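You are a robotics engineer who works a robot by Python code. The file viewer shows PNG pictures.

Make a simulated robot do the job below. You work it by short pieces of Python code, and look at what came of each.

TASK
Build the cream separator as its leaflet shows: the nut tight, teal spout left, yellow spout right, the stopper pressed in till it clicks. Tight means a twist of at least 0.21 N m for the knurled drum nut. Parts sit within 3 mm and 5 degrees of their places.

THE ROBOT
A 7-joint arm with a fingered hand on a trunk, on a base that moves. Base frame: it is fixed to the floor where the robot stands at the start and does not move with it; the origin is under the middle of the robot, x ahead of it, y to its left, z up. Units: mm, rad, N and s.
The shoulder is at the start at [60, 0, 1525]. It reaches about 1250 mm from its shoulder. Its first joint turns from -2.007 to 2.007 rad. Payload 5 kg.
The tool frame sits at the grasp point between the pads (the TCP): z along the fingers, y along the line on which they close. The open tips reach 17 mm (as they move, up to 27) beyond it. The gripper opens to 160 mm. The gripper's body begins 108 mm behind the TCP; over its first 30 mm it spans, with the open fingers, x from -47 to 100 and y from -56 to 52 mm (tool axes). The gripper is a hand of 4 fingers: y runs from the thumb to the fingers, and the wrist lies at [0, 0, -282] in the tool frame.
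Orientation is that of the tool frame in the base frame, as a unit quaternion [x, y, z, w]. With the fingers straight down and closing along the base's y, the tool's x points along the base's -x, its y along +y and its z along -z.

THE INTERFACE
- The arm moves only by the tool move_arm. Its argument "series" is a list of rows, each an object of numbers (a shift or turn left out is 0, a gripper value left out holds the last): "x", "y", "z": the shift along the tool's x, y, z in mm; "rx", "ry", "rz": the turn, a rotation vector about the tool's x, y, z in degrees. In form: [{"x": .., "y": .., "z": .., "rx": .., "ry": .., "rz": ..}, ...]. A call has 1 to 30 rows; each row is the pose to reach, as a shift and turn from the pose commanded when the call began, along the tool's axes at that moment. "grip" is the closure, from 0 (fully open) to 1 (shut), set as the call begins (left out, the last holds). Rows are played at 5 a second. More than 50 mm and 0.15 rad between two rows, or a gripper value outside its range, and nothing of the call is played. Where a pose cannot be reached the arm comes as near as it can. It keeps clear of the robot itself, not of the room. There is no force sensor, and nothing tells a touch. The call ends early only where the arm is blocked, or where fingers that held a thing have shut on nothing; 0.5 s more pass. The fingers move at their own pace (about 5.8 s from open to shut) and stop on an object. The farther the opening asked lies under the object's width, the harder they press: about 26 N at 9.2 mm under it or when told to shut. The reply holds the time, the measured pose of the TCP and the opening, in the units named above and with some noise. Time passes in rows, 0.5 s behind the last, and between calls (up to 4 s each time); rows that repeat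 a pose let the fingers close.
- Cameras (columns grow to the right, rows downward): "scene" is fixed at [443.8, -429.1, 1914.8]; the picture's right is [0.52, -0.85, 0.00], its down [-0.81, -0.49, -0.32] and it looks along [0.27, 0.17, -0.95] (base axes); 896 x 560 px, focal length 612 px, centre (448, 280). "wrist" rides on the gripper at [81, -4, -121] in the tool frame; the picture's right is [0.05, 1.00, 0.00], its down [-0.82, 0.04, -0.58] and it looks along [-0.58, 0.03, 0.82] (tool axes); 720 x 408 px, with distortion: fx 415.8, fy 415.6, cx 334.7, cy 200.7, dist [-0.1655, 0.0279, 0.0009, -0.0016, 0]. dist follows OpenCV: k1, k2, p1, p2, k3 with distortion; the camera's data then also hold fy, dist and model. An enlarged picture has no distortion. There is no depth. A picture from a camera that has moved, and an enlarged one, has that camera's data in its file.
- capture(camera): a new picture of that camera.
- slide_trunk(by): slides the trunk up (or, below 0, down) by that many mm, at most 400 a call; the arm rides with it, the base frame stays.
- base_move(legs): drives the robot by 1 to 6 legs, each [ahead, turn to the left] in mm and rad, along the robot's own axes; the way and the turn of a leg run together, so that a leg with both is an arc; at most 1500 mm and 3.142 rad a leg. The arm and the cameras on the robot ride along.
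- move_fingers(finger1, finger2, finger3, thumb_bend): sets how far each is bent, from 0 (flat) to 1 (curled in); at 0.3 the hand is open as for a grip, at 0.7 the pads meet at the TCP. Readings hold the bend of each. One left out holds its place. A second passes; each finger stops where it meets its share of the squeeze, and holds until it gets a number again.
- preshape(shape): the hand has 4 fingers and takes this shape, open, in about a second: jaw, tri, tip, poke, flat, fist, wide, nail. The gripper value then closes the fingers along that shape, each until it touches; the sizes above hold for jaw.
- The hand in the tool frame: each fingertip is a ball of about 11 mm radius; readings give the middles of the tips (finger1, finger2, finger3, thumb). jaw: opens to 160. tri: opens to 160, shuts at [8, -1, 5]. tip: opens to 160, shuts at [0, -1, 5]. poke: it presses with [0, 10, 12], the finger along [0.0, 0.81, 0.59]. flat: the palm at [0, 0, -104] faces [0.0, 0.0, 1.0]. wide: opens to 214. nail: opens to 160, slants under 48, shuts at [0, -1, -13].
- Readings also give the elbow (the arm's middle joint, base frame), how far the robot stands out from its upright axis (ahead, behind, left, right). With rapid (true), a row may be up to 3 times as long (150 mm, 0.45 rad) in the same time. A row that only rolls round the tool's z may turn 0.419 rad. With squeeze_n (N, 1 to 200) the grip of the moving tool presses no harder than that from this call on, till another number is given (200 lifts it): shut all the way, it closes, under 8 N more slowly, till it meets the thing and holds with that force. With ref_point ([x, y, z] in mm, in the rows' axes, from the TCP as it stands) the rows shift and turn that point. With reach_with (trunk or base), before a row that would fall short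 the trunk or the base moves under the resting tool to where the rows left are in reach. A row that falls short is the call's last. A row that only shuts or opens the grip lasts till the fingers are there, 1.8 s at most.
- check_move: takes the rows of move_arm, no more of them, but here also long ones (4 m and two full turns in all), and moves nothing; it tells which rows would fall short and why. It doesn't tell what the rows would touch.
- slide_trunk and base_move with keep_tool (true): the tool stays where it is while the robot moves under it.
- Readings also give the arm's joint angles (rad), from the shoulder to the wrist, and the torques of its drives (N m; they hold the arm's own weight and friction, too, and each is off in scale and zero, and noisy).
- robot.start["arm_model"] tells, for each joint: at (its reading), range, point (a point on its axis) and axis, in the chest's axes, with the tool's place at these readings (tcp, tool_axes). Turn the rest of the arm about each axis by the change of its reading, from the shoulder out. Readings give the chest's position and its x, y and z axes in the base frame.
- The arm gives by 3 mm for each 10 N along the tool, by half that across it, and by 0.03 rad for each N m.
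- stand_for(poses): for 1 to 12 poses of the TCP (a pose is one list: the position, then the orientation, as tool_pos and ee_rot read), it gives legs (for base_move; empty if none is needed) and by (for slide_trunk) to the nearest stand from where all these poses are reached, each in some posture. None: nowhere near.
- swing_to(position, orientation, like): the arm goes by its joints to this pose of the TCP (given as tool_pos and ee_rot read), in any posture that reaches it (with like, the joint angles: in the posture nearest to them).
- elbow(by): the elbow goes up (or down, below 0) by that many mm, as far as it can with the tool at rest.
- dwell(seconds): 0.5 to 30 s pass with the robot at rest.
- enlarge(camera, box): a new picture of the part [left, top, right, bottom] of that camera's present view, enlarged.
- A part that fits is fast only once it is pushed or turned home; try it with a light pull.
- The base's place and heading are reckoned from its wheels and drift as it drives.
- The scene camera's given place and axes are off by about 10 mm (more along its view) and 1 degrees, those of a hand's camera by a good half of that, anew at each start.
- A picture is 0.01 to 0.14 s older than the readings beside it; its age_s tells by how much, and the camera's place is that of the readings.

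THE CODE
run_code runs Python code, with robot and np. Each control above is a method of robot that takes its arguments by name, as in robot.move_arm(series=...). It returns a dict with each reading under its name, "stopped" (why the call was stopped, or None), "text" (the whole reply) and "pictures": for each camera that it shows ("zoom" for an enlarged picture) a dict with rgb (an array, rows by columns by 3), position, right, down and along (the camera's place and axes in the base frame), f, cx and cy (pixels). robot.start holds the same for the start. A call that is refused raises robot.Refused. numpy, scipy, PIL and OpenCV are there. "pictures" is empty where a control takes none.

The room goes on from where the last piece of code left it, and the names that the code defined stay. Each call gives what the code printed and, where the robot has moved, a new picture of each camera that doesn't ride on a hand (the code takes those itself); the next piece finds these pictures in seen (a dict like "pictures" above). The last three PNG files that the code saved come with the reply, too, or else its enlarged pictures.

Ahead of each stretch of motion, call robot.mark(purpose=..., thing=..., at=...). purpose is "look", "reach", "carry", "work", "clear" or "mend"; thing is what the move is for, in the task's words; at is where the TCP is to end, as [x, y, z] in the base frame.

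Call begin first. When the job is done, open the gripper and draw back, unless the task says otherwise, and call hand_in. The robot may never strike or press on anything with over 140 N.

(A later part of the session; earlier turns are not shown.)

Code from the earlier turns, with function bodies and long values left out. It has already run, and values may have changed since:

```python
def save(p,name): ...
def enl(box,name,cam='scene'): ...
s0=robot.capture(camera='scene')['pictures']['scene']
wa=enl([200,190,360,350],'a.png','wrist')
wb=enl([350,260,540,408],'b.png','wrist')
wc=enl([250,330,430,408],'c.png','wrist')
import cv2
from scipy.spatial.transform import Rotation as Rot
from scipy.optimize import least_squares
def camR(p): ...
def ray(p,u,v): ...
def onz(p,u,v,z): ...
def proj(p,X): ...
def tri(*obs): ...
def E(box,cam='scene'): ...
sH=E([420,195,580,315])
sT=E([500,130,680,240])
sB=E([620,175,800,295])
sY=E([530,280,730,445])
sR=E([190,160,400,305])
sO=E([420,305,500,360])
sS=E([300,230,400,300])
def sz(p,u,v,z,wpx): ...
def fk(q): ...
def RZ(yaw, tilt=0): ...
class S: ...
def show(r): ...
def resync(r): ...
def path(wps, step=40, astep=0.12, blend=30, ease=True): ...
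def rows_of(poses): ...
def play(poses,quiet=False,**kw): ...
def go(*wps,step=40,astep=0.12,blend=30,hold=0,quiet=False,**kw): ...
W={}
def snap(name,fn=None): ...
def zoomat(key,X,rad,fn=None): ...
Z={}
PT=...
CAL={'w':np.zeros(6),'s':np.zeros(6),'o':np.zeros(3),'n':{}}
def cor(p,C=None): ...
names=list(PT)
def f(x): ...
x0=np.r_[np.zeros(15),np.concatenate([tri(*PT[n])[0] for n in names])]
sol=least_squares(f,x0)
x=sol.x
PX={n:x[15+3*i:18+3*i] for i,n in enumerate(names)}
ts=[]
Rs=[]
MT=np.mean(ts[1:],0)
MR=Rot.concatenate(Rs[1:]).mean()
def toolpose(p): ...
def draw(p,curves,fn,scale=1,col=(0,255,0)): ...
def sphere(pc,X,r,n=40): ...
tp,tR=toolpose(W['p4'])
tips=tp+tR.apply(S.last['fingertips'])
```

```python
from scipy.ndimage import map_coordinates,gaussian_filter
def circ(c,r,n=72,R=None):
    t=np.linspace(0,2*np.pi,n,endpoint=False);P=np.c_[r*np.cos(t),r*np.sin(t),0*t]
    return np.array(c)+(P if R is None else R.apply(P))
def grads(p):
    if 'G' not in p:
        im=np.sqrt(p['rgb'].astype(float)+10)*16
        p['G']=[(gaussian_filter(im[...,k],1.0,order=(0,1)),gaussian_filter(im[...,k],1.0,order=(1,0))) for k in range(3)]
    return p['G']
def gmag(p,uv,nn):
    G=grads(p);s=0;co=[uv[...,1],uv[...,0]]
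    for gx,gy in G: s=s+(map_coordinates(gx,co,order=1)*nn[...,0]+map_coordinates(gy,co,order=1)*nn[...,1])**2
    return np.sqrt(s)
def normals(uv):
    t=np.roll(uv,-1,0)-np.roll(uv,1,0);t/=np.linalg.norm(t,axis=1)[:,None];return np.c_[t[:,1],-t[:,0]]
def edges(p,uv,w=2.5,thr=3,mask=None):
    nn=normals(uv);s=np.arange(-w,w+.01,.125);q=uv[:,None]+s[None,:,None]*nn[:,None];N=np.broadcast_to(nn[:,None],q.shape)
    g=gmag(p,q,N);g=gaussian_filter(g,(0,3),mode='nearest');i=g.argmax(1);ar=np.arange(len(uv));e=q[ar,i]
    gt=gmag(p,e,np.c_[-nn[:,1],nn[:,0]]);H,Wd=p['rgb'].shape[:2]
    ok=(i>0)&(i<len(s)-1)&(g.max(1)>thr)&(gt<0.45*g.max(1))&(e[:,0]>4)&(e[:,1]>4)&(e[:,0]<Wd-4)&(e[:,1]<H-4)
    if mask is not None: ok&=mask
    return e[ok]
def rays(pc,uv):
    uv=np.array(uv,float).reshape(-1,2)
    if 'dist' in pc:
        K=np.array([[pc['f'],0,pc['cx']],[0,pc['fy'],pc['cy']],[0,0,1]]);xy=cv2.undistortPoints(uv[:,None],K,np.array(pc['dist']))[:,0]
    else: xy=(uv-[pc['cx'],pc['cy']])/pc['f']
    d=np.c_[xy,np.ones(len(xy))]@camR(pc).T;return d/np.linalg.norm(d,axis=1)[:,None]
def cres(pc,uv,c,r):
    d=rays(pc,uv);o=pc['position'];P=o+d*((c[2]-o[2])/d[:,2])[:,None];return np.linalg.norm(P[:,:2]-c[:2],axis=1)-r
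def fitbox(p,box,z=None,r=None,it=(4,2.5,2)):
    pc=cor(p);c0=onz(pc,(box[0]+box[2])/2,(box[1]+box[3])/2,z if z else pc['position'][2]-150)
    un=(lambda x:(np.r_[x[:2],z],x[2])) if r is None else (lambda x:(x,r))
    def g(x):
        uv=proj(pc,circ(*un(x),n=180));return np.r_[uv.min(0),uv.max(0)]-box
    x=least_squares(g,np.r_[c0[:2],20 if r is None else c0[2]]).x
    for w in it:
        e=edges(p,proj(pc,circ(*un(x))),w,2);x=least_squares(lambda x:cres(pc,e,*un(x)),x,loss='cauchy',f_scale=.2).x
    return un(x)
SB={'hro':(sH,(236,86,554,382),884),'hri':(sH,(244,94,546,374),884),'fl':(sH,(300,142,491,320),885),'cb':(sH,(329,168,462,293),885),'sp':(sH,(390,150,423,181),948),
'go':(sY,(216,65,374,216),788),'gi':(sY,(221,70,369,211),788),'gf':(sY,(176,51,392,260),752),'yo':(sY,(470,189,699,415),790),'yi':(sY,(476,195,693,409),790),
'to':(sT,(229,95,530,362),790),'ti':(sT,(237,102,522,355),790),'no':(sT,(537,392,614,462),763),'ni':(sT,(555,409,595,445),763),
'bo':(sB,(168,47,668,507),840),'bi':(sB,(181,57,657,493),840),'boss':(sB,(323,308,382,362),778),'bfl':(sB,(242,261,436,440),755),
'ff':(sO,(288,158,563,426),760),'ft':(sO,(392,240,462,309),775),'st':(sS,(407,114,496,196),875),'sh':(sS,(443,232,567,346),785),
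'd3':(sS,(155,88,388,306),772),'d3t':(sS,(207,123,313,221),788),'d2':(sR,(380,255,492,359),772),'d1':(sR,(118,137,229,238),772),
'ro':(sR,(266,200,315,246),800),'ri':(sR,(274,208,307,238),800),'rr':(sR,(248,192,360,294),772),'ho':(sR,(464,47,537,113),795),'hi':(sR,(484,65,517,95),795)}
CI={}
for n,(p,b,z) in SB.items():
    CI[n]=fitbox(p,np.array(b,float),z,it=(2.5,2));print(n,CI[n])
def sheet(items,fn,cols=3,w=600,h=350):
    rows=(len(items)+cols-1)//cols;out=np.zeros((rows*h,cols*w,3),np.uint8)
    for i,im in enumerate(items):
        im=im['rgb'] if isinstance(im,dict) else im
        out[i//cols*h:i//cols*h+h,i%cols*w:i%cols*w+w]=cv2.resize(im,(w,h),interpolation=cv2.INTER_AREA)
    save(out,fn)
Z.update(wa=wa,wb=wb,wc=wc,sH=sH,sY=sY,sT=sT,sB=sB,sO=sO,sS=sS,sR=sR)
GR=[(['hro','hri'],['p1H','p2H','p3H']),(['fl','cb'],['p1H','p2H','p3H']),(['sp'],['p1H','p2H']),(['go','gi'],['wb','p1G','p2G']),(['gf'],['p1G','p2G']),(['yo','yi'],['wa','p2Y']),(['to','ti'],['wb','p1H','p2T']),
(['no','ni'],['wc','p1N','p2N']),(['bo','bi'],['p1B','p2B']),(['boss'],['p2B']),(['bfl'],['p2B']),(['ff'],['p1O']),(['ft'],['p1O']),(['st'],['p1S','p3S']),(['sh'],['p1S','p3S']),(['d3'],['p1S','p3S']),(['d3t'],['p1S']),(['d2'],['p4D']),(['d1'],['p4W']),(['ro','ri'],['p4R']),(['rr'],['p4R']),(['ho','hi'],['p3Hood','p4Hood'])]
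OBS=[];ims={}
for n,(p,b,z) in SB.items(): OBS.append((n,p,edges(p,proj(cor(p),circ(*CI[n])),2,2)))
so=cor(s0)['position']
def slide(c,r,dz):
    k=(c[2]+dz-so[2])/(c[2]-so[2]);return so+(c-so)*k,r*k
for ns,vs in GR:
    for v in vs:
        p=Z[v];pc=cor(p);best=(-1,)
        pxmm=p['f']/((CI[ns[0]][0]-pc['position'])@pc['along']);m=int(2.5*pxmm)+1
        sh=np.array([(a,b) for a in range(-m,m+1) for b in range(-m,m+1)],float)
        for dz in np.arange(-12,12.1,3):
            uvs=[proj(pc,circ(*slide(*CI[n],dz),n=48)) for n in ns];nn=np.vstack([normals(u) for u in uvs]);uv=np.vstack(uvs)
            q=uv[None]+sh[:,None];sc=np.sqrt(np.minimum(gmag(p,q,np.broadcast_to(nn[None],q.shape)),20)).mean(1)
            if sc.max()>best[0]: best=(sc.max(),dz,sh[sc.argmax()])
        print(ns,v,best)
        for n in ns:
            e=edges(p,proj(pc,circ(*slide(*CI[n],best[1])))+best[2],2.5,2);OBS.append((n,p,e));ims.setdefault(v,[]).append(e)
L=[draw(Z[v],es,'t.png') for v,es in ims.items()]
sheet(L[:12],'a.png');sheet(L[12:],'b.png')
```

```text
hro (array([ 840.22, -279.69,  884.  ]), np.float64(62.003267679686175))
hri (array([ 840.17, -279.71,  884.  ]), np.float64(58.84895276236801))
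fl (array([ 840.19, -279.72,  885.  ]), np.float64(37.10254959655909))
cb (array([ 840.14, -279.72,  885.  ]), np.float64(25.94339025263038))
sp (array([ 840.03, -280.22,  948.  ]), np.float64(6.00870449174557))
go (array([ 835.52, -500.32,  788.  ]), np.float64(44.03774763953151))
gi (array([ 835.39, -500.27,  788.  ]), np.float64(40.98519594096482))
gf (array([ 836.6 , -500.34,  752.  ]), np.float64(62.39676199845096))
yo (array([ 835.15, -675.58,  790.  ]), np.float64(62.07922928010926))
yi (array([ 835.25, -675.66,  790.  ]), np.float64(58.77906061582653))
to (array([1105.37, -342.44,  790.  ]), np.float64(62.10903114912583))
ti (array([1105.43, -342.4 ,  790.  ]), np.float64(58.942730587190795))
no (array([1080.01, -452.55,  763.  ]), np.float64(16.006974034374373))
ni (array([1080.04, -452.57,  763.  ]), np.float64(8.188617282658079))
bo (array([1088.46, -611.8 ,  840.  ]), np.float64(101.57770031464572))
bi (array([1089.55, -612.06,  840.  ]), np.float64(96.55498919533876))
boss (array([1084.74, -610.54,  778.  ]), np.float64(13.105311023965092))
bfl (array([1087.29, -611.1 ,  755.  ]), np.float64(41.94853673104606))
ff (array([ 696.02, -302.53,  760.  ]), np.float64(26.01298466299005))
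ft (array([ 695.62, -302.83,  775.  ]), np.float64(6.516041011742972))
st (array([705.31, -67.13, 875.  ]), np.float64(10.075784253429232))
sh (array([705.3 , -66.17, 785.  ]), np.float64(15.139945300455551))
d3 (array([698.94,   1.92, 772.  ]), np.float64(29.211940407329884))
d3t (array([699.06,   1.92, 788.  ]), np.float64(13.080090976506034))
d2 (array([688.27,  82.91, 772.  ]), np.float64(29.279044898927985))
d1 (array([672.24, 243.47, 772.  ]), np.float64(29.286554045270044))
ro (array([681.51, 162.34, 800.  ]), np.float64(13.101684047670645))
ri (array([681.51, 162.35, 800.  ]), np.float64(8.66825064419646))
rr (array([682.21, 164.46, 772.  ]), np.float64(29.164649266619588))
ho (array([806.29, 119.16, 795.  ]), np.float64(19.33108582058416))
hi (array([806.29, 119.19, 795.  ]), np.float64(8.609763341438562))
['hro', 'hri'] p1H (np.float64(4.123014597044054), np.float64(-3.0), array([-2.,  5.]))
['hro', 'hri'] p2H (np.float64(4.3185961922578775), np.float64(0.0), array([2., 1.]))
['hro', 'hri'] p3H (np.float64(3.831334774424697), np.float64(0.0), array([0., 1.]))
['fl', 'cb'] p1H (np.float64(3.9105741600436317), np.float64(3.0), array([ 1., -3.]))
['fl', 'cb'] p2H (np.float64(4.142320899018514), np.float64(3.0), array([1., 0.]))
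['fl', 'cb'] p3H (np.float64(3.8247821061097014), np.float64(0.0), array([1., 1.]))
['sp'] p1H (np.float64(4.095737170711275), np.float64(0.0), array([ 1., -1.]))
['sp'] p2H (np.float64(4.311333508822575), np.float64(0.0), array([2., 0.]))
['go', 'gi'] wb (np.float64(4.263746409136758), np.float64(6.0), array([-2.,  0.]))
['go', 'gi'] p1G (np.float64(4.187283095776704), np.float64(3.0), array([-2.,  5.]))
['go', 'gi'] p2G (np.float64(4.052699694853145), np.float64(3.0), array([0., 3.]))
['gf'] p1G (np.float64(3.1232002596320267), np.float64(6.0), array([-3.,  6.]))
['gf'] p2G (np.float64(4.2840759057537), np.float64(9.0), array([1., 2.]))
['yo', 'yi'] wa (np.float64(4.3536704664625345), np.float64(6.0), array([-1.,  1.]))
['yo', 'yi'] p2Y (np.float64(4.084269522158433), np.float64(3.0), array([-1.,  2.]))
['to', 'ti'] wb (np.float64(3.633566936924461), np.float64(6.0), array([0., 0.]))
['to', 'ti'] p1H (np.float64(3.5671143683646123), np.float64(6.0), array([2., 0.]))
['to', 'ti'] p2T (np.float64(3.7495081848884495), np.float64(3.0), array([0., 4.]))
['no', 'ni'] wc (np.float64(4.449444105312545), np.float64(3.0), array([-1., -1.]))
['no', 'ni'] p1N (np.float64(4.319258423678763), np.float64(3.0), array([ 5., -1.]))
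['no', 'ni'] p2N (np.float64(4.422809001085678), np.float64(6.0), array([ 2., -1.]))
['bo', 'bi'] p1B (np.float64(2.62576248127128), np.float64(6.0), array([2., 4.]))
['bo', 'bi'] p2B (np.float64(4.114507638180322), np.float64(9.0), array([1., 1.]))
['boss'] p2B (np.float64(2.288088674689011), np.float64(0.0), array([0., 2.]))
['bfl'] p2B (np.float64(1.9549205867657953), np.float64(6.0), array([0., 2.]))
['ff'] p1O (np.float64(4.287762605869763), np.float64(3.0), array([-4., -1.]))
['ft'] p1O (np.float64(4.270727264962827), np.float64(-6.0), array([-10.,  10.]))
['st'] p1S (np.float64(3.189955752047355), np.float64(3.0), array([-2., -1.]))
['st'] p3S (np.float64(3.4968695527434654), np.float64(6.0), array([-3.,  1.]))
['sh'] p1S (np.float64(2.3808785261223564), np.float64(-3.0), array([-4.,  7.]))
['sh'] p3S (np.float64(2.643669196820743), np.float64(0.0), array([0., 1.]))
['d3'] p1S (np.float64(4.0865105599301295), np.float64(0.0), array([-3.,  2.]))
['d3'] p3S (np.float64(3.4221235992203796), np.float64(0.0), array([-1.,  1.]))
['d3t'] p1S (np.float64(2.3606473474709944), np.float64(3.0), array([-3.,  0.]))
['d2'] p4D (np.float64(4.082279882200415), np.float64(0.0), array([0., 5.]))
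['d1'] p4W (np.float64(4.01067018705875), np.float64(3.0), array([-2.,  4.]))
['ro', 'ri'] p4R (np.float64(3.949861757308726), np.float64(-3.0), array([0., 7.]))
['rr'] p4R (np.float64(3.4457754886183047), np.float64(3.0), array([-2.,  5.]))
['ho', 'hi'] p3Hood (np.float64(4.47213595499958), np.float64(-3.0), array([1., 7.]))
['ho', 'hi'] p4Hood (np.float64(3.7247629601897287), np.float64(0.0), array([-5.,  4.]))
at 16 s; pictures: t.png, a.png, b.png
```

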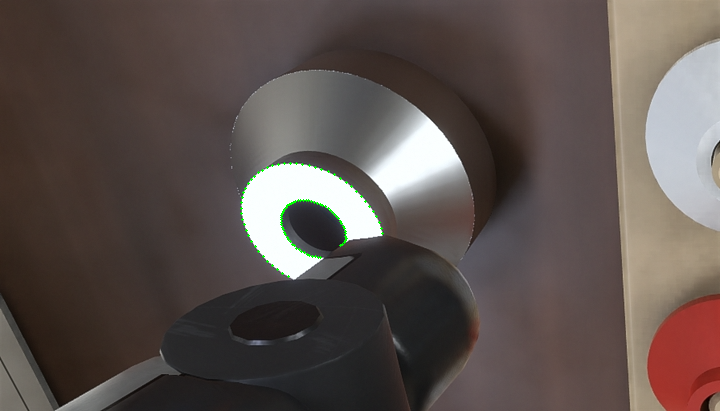

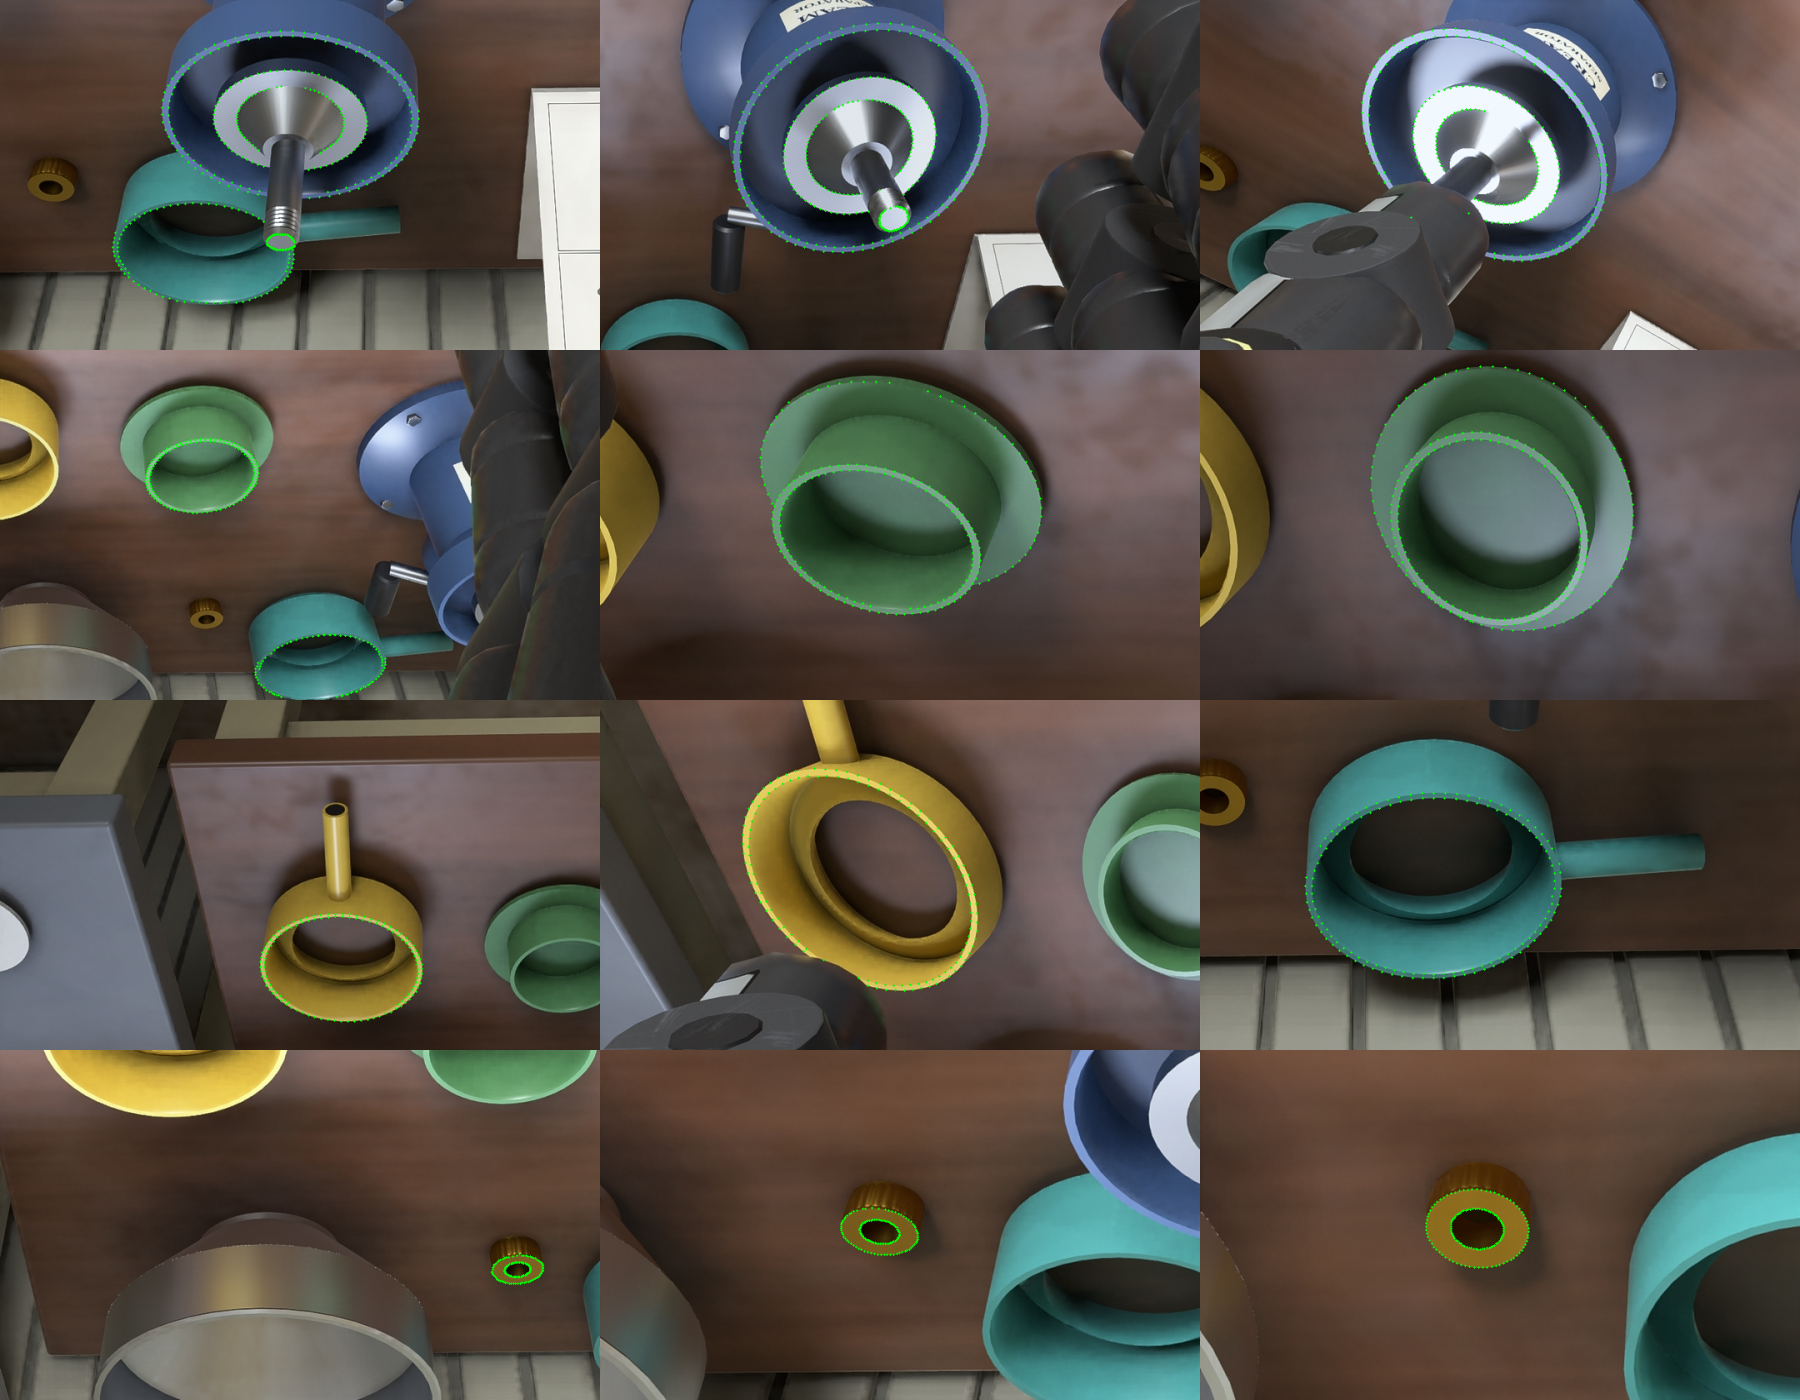

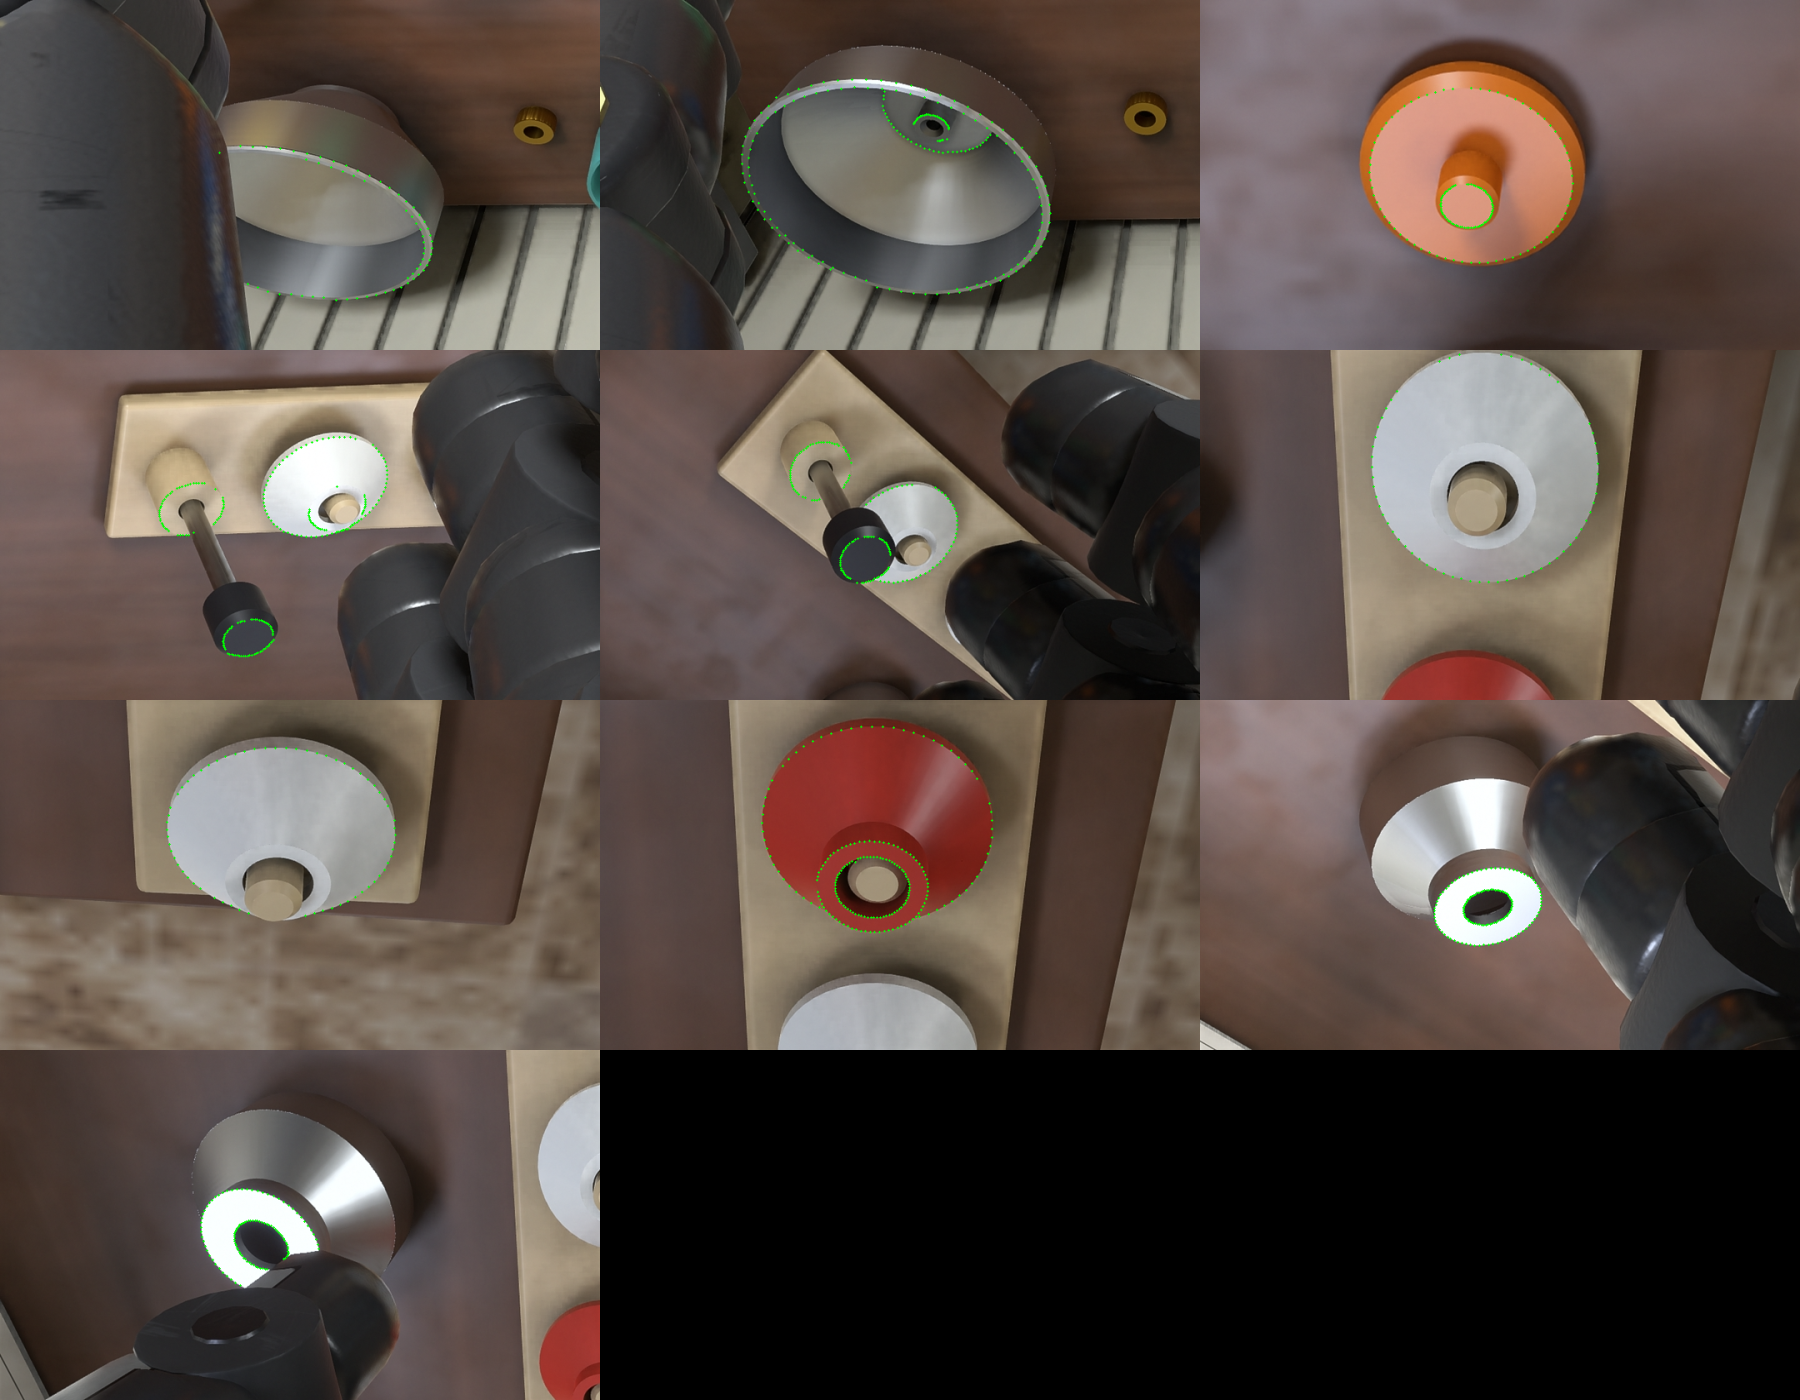

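```python
MT=np.array([81.1,-4.4,-120.9])
AX={'H':['hro','hri','fl','cb','sp'],'G':['go','gi','gf'],'Y':['yo','yi'],'T':['to','ti'],'N':['no','ni'],'B':['bo','bi','boss','bfl'],'F':['ff','ft'],'St':['st'],'Sh':['sh'],'D3':['d3','d3t'],'D2':['d2'],'D1':['d1'],'R':['ro','ri','rr'],'Ho':['ho','hi']}
axof={n:a for a in AX for n in AX[a]}
tips4=np.array(S.last['fingertips'])
FT=[(Z['p4F'],0,tips4[0],[(620,90),(570,113),(530,152),(511,205),(520,255),(555,293)]),(Z['p4F'],1,tips4[1],[(555,374),(500,392),(462,425),(445,470),(455,510),(485,540)]),(Z['p4F'],2,tips4[2],[(490,591),(445,603),(410,630),(396,668),(408,705),(435,732)]),(Z['p4Th'],3,tips4[3],[(790,158),(900,215),(960,310),(985,420),(965,510),(925,575)])]
def BA(verbose=True):
    keys=sorted({p['key'] for n,p,e in OBS if not p['key'].startswith('scene')});an=list(AX);cn=list(axof)
    def un(x):
        C={'w':x[:6],'s':x[6:12],'o':x[12:15],'n':{k:x[17+6*i:23+6*i] for i,k in enumerate(keys)}};j=17+6*len(keys)
        A={a:x[j+2*i:j+2*i+2] for i,a in enumerate(an)};j+=2*len(an)
        return C,{n:(np.r_[A[axof[n]],x[j+2*i]],x[j+2*i+1]) for i,n in enumerate(cn)}
    def f(x):
        C,K=un(x);res=[x[:3]/5,x[3:6]/10,x[6:9]/12,x[9:12]/17,x[12:15]/8,(x[15:17]-[11,11.5])/.5]
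        for k in keys: res.append(C['n'][k]/[.6,.6,.6,1,1,1])
        cc={}
        for n,p,e in OBS:
            if id(p) not in cc: cc[id(p)]=cor(p,C)
            pc=cc[id(p)];px=((K[n][0]-pc['position'])@pc['along'])/p['f'];r=cres(pc,e,*K[n])/px/0.6
            res.append(np.sign(r)*np.sqrt(2*np.log1p(r*r/2))*0.35)
        for p,i,t,uv in FT:
            pc=cor(p,{**C,'n':{}});tp,tR=toolpose(p);X=tp+tR.apply(t);d=rays(pc,(np.array(uv)+.5)/2-.5)
            res.append((np.linalg.norm(np.cross(X-pc['position'],d),axis=1)-x[16 if i==3 else 15])/0.9)
        return np.concatenate(res)
    x0=np.r_[CAL['w'],CAL['s'],CAL['o'],11,11.5,np.concatenate([CAL['n'].get(k,np.zeros(6)) for k in keys]),np.concatenate([CI[AX[a][0]][0][:2] for a in an]),np.concatenate([[CI[n][0][2],CI[n][1]] for n in cn])]
    sol=least_squares(f,x0,max_nfev=40);C,K=un(sol.x);CAL.update(C);CI.update(K)
    sd=np.sqrt(np.diag(np.linalg.pinv(sol.jac.T@sol.jac)))
    if verbose:
        print(sol.cost,CAL,'tipr',sol.x[15:17],'sd',sd[:6],'wtool',MR.apply(CAL['w'][:3]));print('tipres',sol.fun[-24:]*.9)
        for n in cn: print(n,K[n][0],round(K[n][1],2))
BA(False)
OBS=[(n,p,edges(p,proj(cor(p),circ(*CI[n])),2.5,2)) for n,p,e in OBS]
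BA()
```

```text
79.2716681388548 {'w': array([ 4.02,  4.59, 10.81, -4.3 , -6.44,  1.8 ]), 's': array([-4.68,  7.26,  4.37,  6.74,  7.96,  5.7 ]), 'o': array([-0.7 , -0.61,  3.  ]), 'n': {'p1': array([ 0.2 ,  0.39, -0.1 ,  0.23, -0.19,  0.25]), 'p2': array([ 0.24,  0.06,  0.14,  0.28,  0.49, -0.64]), 'p3': array([-0.36,  0.73,  0.58,  0.42, -0.48,  1.  ]), 'p4': array([ 0.14, -0.79, -0.35, -0.5 , -0.06, -0.31]), 'start': array([-0.2 , -0.39, -0.26, -0.31, -0.08, -0.1 ])}} tipr [10.33 11.57] sd [0.39 0.35 0.99 0.74 1.17 1.47] wtool [-9.76  4.54  6.18]
tipres [ 0.79  0.33  0.24  0.13 -0.06 -0.33  0.18 -0.92 -0.87 -0.37 -0.24 -0.33 -0.01 -0.49  0.01  0.39 -0.08 -0.56  0.17  0.2  -0.33 -0.18  0.03  0.33]
hro [ 840.55 -279.45  877.03] 62.13
hri [ 840.55 -279.45  876.98] 58.95
fl [ 840.55 -279.45  878.03] 37.19
cb [ 840.55 -279.45  877.96] 25.99
sp [ 840.55 -279.45  940.17] 6.05
go [ 834.67 -500.84  784.1 ] 44.07
gi [ 834.67 -500.84  784.05] 40.94
gf [ 834.67 -500.84  751.98] 62.12
yo [ 833.82 -676.18  786.72] 62.17
yi [ 833.82 -676.18  786.74] 58.9
to [1105.31 -343.84  786.29] 62.2
ti [1105.31 -343.84  786.46] 59.04
no [1082.47 -454.1   754.7 ] 16.07
ni [1082.47 -454.1   754.72] 8.26
bo [1086.88 -612.85  838.32] 101.74
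bi [1086.88 -612.85  839.8 ] 96.52
boss [1086.88 -612.85  769.68] 13.07
bfl [1086.88 -612.85  751.62] 42.05
ff [ 696.4  -302.44  752.86] 26.06
ft [ 696.4  -302.44  765.83] 6.54
st [704.84 -67.75 871.64] 10.04
sh [704.92 -67.63 783.12] 15.08
d3 [699.14   0.59 768.66] 29.11
d3t [699.14   0.59 784.87] 13.03
d2 [688.89  81.66 767.56] 29.22
d1 [673.05 240.8  768.63] 29.1
ro [682.91 162.44 792.53] 13.05
ri [682.91 162.44 792.57] 8.74
rr [682.91 162.44 768.44] 29.06
ho [805.63 115.99 794.11] 19.15
hi [805.63 115.99 794.12] 8.65
at 16 s; pictures: none, as the robot has not moved
```

```python
for k in ('p1','p2','p3','p4'):
    tp,tR=toolpose(W[k]);print(k,tp-W[k]['cmd'][0],W[k]['meas'][0]-W[k]['cmd'][0],np.degrees((tR*W[k]['cmd'][1].inv()).as_rotvec()))
def snap(name,fn=None):
    p=robot.capture(camera='wrist')['pictures']['wrist'];p['key']=name;p['cmd']=(S.p.copy(),S.R);p['meas']=(np.array(S.last['tool_pos']),Rot.from_quat(S.last['ee_rot']));p['tips']=np.array(S.last['fingertips']);W[name]=p
    tp,tR=toolpose(p);print(name,'cam-derived err',tp-S.p,np.degrees((tR*S.R.inv()).as_rotvec()))
    if fn: save(p,fn)
    return p
S.p=S.p+[-1.8,-0.8,-0.4];S.R=Rot.from_euler('z',0.15,degrees=True)*S.R
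def tcp_for(c,R,off=(0,-1.2,0)): return np.array(c,float)-R.apply(off)
R=RZ(96);g=tcp_for([688.9,81.5,771.5],R)
robot.mark(purpose='reach',thing='white disc',at=g.tolist())
go((g+[0,0,45],R,35),(g,R,18),grip=0.52)
snap('g1a','a.png')
```

```text
p1 [-0.03  0.06  0.57] [-0.4  0.6  0.6] [-0.13  0.01  0.02]
p2 [-0.98 -1.25 -0.51] [0. 0. 0.] [-0.02 -0.07  0.04]
p3 [-0.74 -1.53 -1.17] [-0.4 -0.2 -1. ] [-0.18 -0.11 -0.14]
p4 [-2.44  0.4  -0.46] [-2.2 -1.3 -0.5] [ 0.17 -0.    0.28]
t 17.7 stop None pos [689.1, 80.8, 772.2] err [ 1.39 -0.57  0.7 ] rerr [0.16 0.01 0.16] open 76.6 
  tips [[30.3, 49.8, 6.8], [-0.6, 49.4, 7.2], [-29.4, 48.2, 7.1], [-0.4, -50.3, 3.7]] bend [0.51, 0.51, 0.51, 0.51] 
  q [0.061, 1.274, 0.592, 2.224, 1.127, -0.627, 2.128] tq [-1.27, -37.34, 8.62, 2.48, -0.48, -0.35, -0.86] elb [816.8, -143.4, 1436.8]
g1a cam-derived err [ 0.52 -0.45  1.4 ] [ 0.22 -0.03  0.13]
at 18 s; pictures: scene, a.png
```

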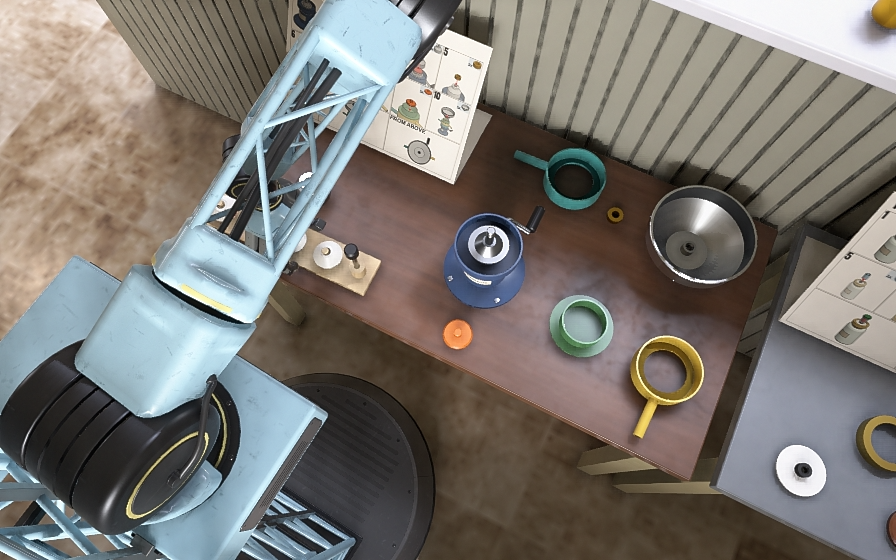

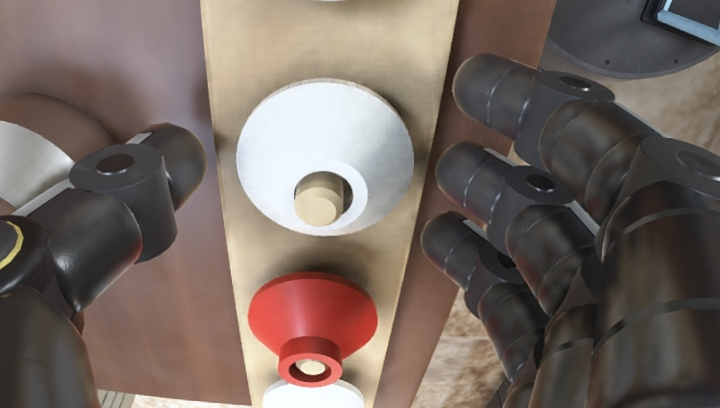

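```python
def intool(p,X):
    tp,tR=toolpose(p);return tR.inv().apply(np.array(X)-tp)
def track(p,circs,rng=3,dzs=(-4,-2,0,2,4),tilt=False,fixz=False,it=(2.5,2)):
    # rigid group of coaxial circles [(centre,r)], nominal pose -> shift (and tilt)
    pc=cor(p);c0=np.array(circs[0][0],float);d=c0-pc['position'];pxmm=p['f']/(d@pc['along']);d/=np.linalg.norm(d);m=int(rng*pxmm)+1;stp=max(1,m//14)
    sh=np.array([(a,b) for a in range(-m,m+1,stp) for b in range(-m,m+1,stp)],float);best=(-1,)
    for dz in dzs:
        uvs=[proj(pc,circ(np.array(c)+d*dz,r,n=48)) for c,r in circs];nn=np.vstack([normals(u) for u in uvs]);q=np.vstack(uvs)[None]+sh[:,None]
        sc=np.sqrt(np.minimum(gmag(p,q,np.broadcast_to(nn[None],q.shape)),20)).mean(1)
        if sc.max()>best[0]: best=(sc.max(),dz,sh[sc.argmax()])
    es=[edges(p,proj(pc,circ(np.array(c)+d*best[1],r))+best[2],3.5,2) for c,r in circs]
    def pose(x): return c0+x[:3],Rot.from_rotvec(np.radians([x[3],x[4],0]))
    def f(x):
        t,Q=pose(x);M=Q.as_matrix().T;q=dict(pc);q.update(position=M@(pc['position']-t),right=M@pc['right'],down=M@pc['down'],along=M@pc['along'])
        r=np.concatenate([cres(q,e,np.array(c)-c0,r) for e,(c,r) in zip(es,circs)])*pxmm/.6
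        return np.r_[np.sign(r)*np.sqrt(2*np.log1p(r*r/2)),x[3:]*(0.1 if tilt else 1000),x[2]*(1000 if fixz else 0.01)]
    x=np.r_[d*best[1]+(best[2][0]*pc['right']+best[2][1]*pc['down'])/pxmm,0,0]
    if fixz: dd=c0+x[:3]-pc['position'];x[:3]-=dd*x[2]/dd[2]
    x=least_squares(f,x).x
    for w in it:
        t,Q=pose(x);es=[edges(p,proj(pc,circ(t+Q.apply(np.array(c)-c0),r,R=Q)),w,2) for c,r in circs];x=least_squares(f,x).x
    t,Q=pose(x);p['fit']=[proj(pc,circ(t+Q.apply(np.array(c)-c0),r,R=Q)) for c,r in circs]
    print('fit',t,'tilt',x[3:],'n',[len(e) for e in es],'' if p['key'].startswith('scene') else ('in tool',intool(p,t)))
    return t,Q
def disc(c): c=np.array(c,float);return [(c,29.1),(c+[0,0,16.2],13.03)]
p=zoomat('g1a',[688.9,81.5,772],38);track(p,disc([688.9,81.5,768.4]));draw(p,p['fit'],'a.png');Z['g1aD']=p
p=zoomat('g1a',[682.9,162.4,775],38);track(p,[CI[n] for n in('rr','ro','ri')]);draw(p,p['fit'],'b.png');Z['g1aR']=p
```

```text
fit [688.6   79.89 770.51] tilt [0. 0.] n [68, 52] ('in tool', array([ 1.07, -0.26,  2.39]))
fit [682.7  160.97 770.5 ] tilt [-0. -0.] n [56, 71, 71] ('in tool', array([-80.16,  -3.06,   2.7 ]))
at 18 s; pictures: a.png, b.png
```

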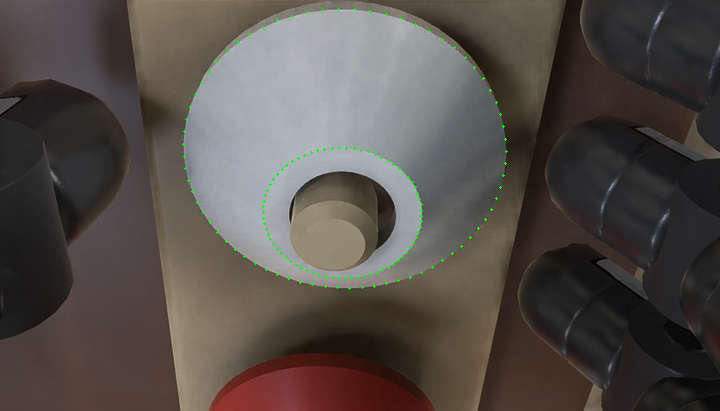

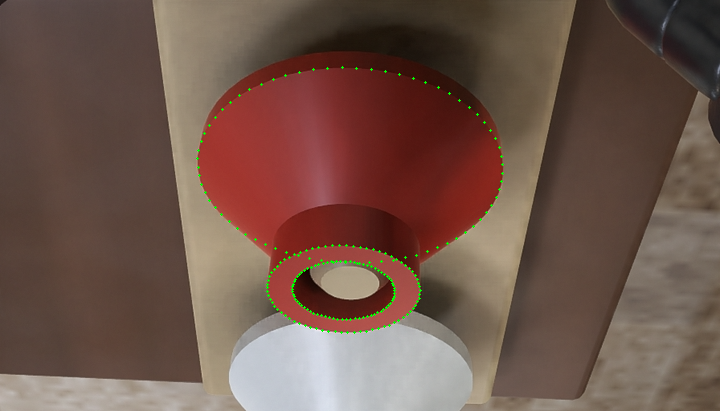

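```python
def grip(v,n=1,**kw): return play([(S.p,S.R)]*n,grip=v,**kw)
def heldc(key,t): tp,tR=toolpose(W[key]);return tp+tR.apply(t)
grip(1,squeeze_n=8)
snap('g1b','a.png')
p=zoomat('g1b',heldc('g1b',[0,-1,0]),38);track(p,disc(heldc('g1b',[0,-1,3])),tilt=True);draw(p,p['fit'],'b.png')
```

```text
t 20.5 stop None pos [689.0, 80.8, 772.3] err [ 1.29 -0.57  0.8 ] rerr [0.16 0.01 0.16] open 43.3 
  tips [[30.1, 23.1, 5.9], [0.4, 37.3, 6.2], [-29.9, 21.0, 6.4], [0.8, -40.2, 3.8]] bend [0.64, 0.57, 0.65, 0.56] 
  q [0.061, 1.274, 0.592, 2.224, 1.127, -0.627, 2.129] tq [-1.55, -37.51, 8.39, 2.46, -0.53, -0.39, -0.88] elb [813.9, -145.0, 1440.4]
g1b cam-derived err [ 0.34 -0.41  1.42] [ 0.23 -0.03  0.11]
fit [689.92  80.06 770.99] tilt [ 0.59 -0.4 ] n [55, 49] ('in tool', array([ 1.1 , -1.76,  1.92]))
at 20 s; pictures: scene, a.png, b.png
```

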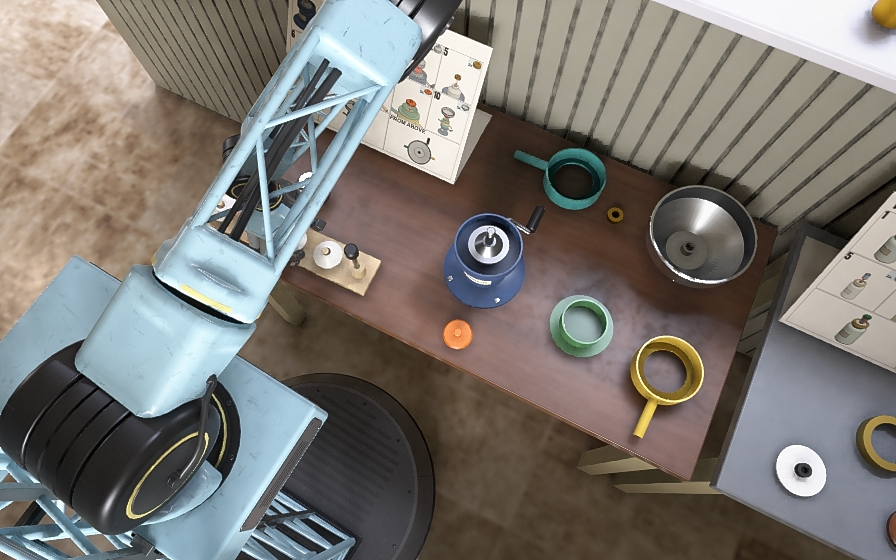

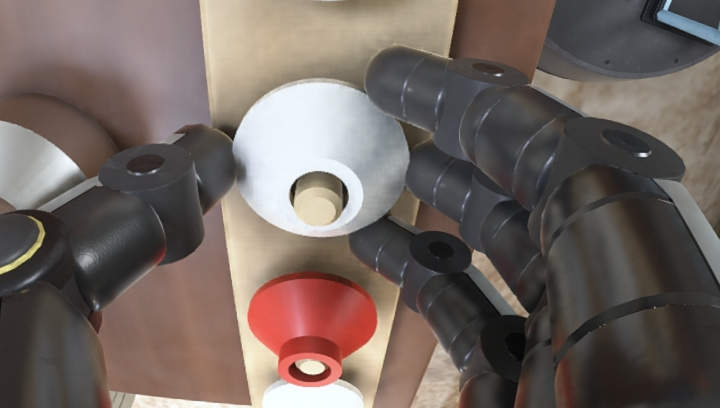

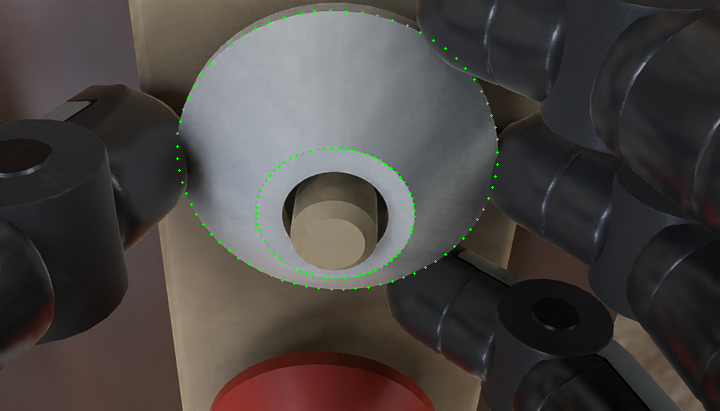

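```python
HC=np.array([840.55,-279.45]);RH=RZ(50)
def housing(): return [CI[n] for n in('fl','hro','hri')]
h=tcp_for([*HC,952],RH,(0.8,-1.7,0))
robot.mark(purpose='carry',thing='white disc',at=[h[0],h[1],897])
p0=S.p.copy()
go((p0+[0,0,36],None,15),(p0+[0,0,60],None,30),([735,10,965],RZ(85),45),(h+[0,0,25],RH,45),(h,RH,20),blend=50)
def hovercheck(key,part,t0,rad=38,ref=None,tilt=True):
    snap(key,'a.png');ref=ref or housing()
    p=zoomat(key,heldc(key,t0),rad);t,Q=track(p,part(heldc(key,t0)),tilt=tilt);draw(p,p['fit'],'b.png');Z[key+'P']=p
    p=zoomat(key,ref[0][0],68);c,_=track(p,ref);draw(p,p['fit'],'c.png');Z[key+'H']=p
    print('need',c-t);return t,c
t,c=hovercheck('h1',disc,[1,-1.7,2])
```

```text
t 24.4 stop None pos [841.2, -278.1, 951.9] err [ 1.44 -0.36 -0.1 ] rerr [-0.16 -0.2   0.16] open 43.3 
  tips [[30.1, 23.1, 5.9], [0.4, 37.3, 6.2], [-29.9, 21.0, 6.4], [0.8, -40.2, 3.8]] bend [0.64, 0.57, 0.65, 0.56] 
  q [0.805, 0.867, 0.644, 2.142, 2.004, -0.531, 1.424] tq [-2.1, -37.24, 7.45, -5.3, -0.64, -0.39, -0.78] elb [625.9, -412.1, 1621.8]
h1 cam-derived err [-0.26  0.7  -0.  ] [-0.11 -0.03  0.28]
fit [ 840.17 -279.01  950.15] tilt [-0.46 -0.48] n [56, 68] ('in tool', array([ 1.08, -1.77,  1.85]))
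fit [ 840.6  -277.69  877.4 ] tilt [-0.  0.] n [38, 25, 37] ('in tool', array([-0.29, -1.14, 74.6 ]))
need [  0.43   1.32 -72.75]
at 24 s; pictures: scene, a.png, b.png, c.png
```

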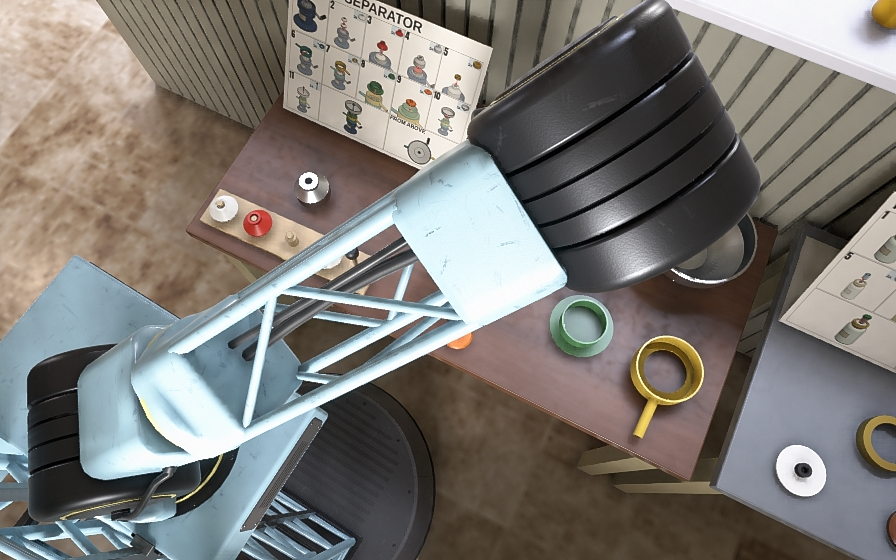

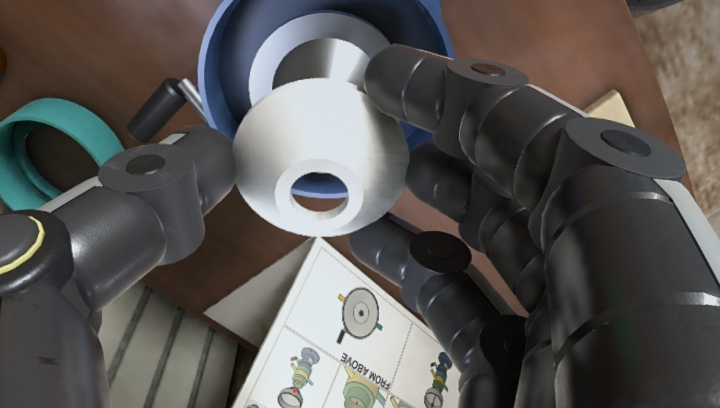

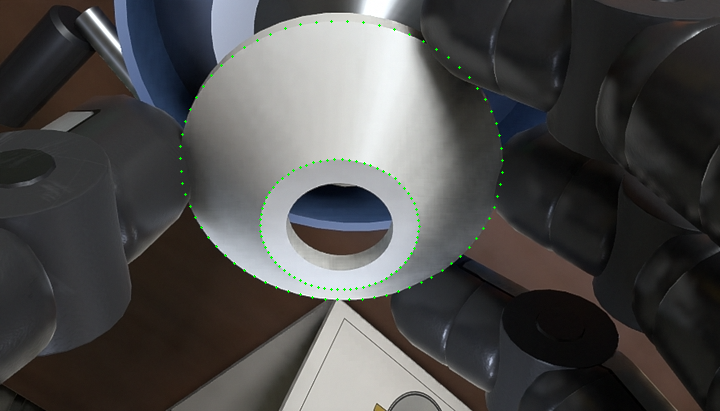

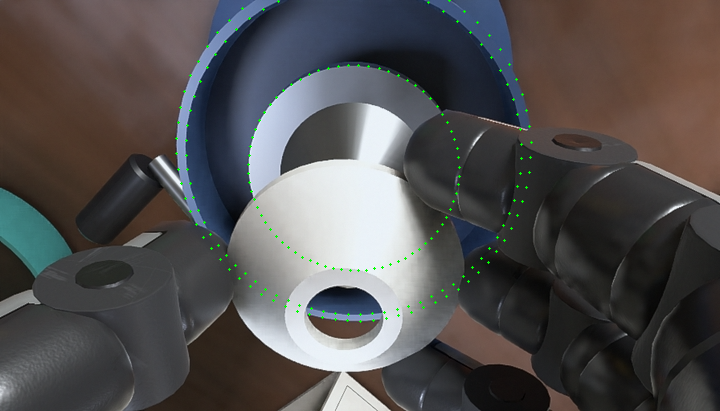

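```python
xy=S.p[:2]+[0.4,1.1]
go(([*xy,936],None,12),([*xy,920],None,6),([*xy,897],None,12),blend=0)
snap('h1b','a.png')
p=zoomat('h1b',[*HC,915],42);track(p,disc(heldc('h1b',[1,-1.7,2])),tilt=True);f1=p['fit'];track(p,[CI['sp']],fixz=True,dzs=(0,));draw(p,p['fit']+f1,'b.png');Z['h1bP']=p
```

```text
t 26.2 stop None pos [839.6, -276.6, 896.7] err [-0.56  0.04 -0.3 ] rerr [ 0.   0.  -0.2] open 43.3 
  tips [[30.1, 23.1, 5.9], [0.4, 37.3, 6.2], [-29.9, 21.0, 6.4], [0.8, -40.2, 3.8]] bend [0.64, 0.57, 0.65, 0.56] 
  q [0.724, 0.951, 0.538, 2.108, 1.89, -0.456, 1.534] tq [-1.99, -39.25, 6.61, -3.94, -0.62, -0.42, -0.83] elb [660.6, -408.5, 1585.6]
h1b cam-derived err [ 0.01 -0.69 -1.81] [-0.1  -0.12 -0.32]
fit [ 840.81 -279.4   893.48] tilt [-0.55 -0.58] n [52, 53] ('in tool', array([ 1.16, -1.81,  1.71]))
fit [ 840.41 -279.36  940.17] tilt [-0.  0.] n [68] ('in tool', array([  1.39,  -1.62, -44.98]))
at 26 s; pictures: scene, a.png, b.png
```

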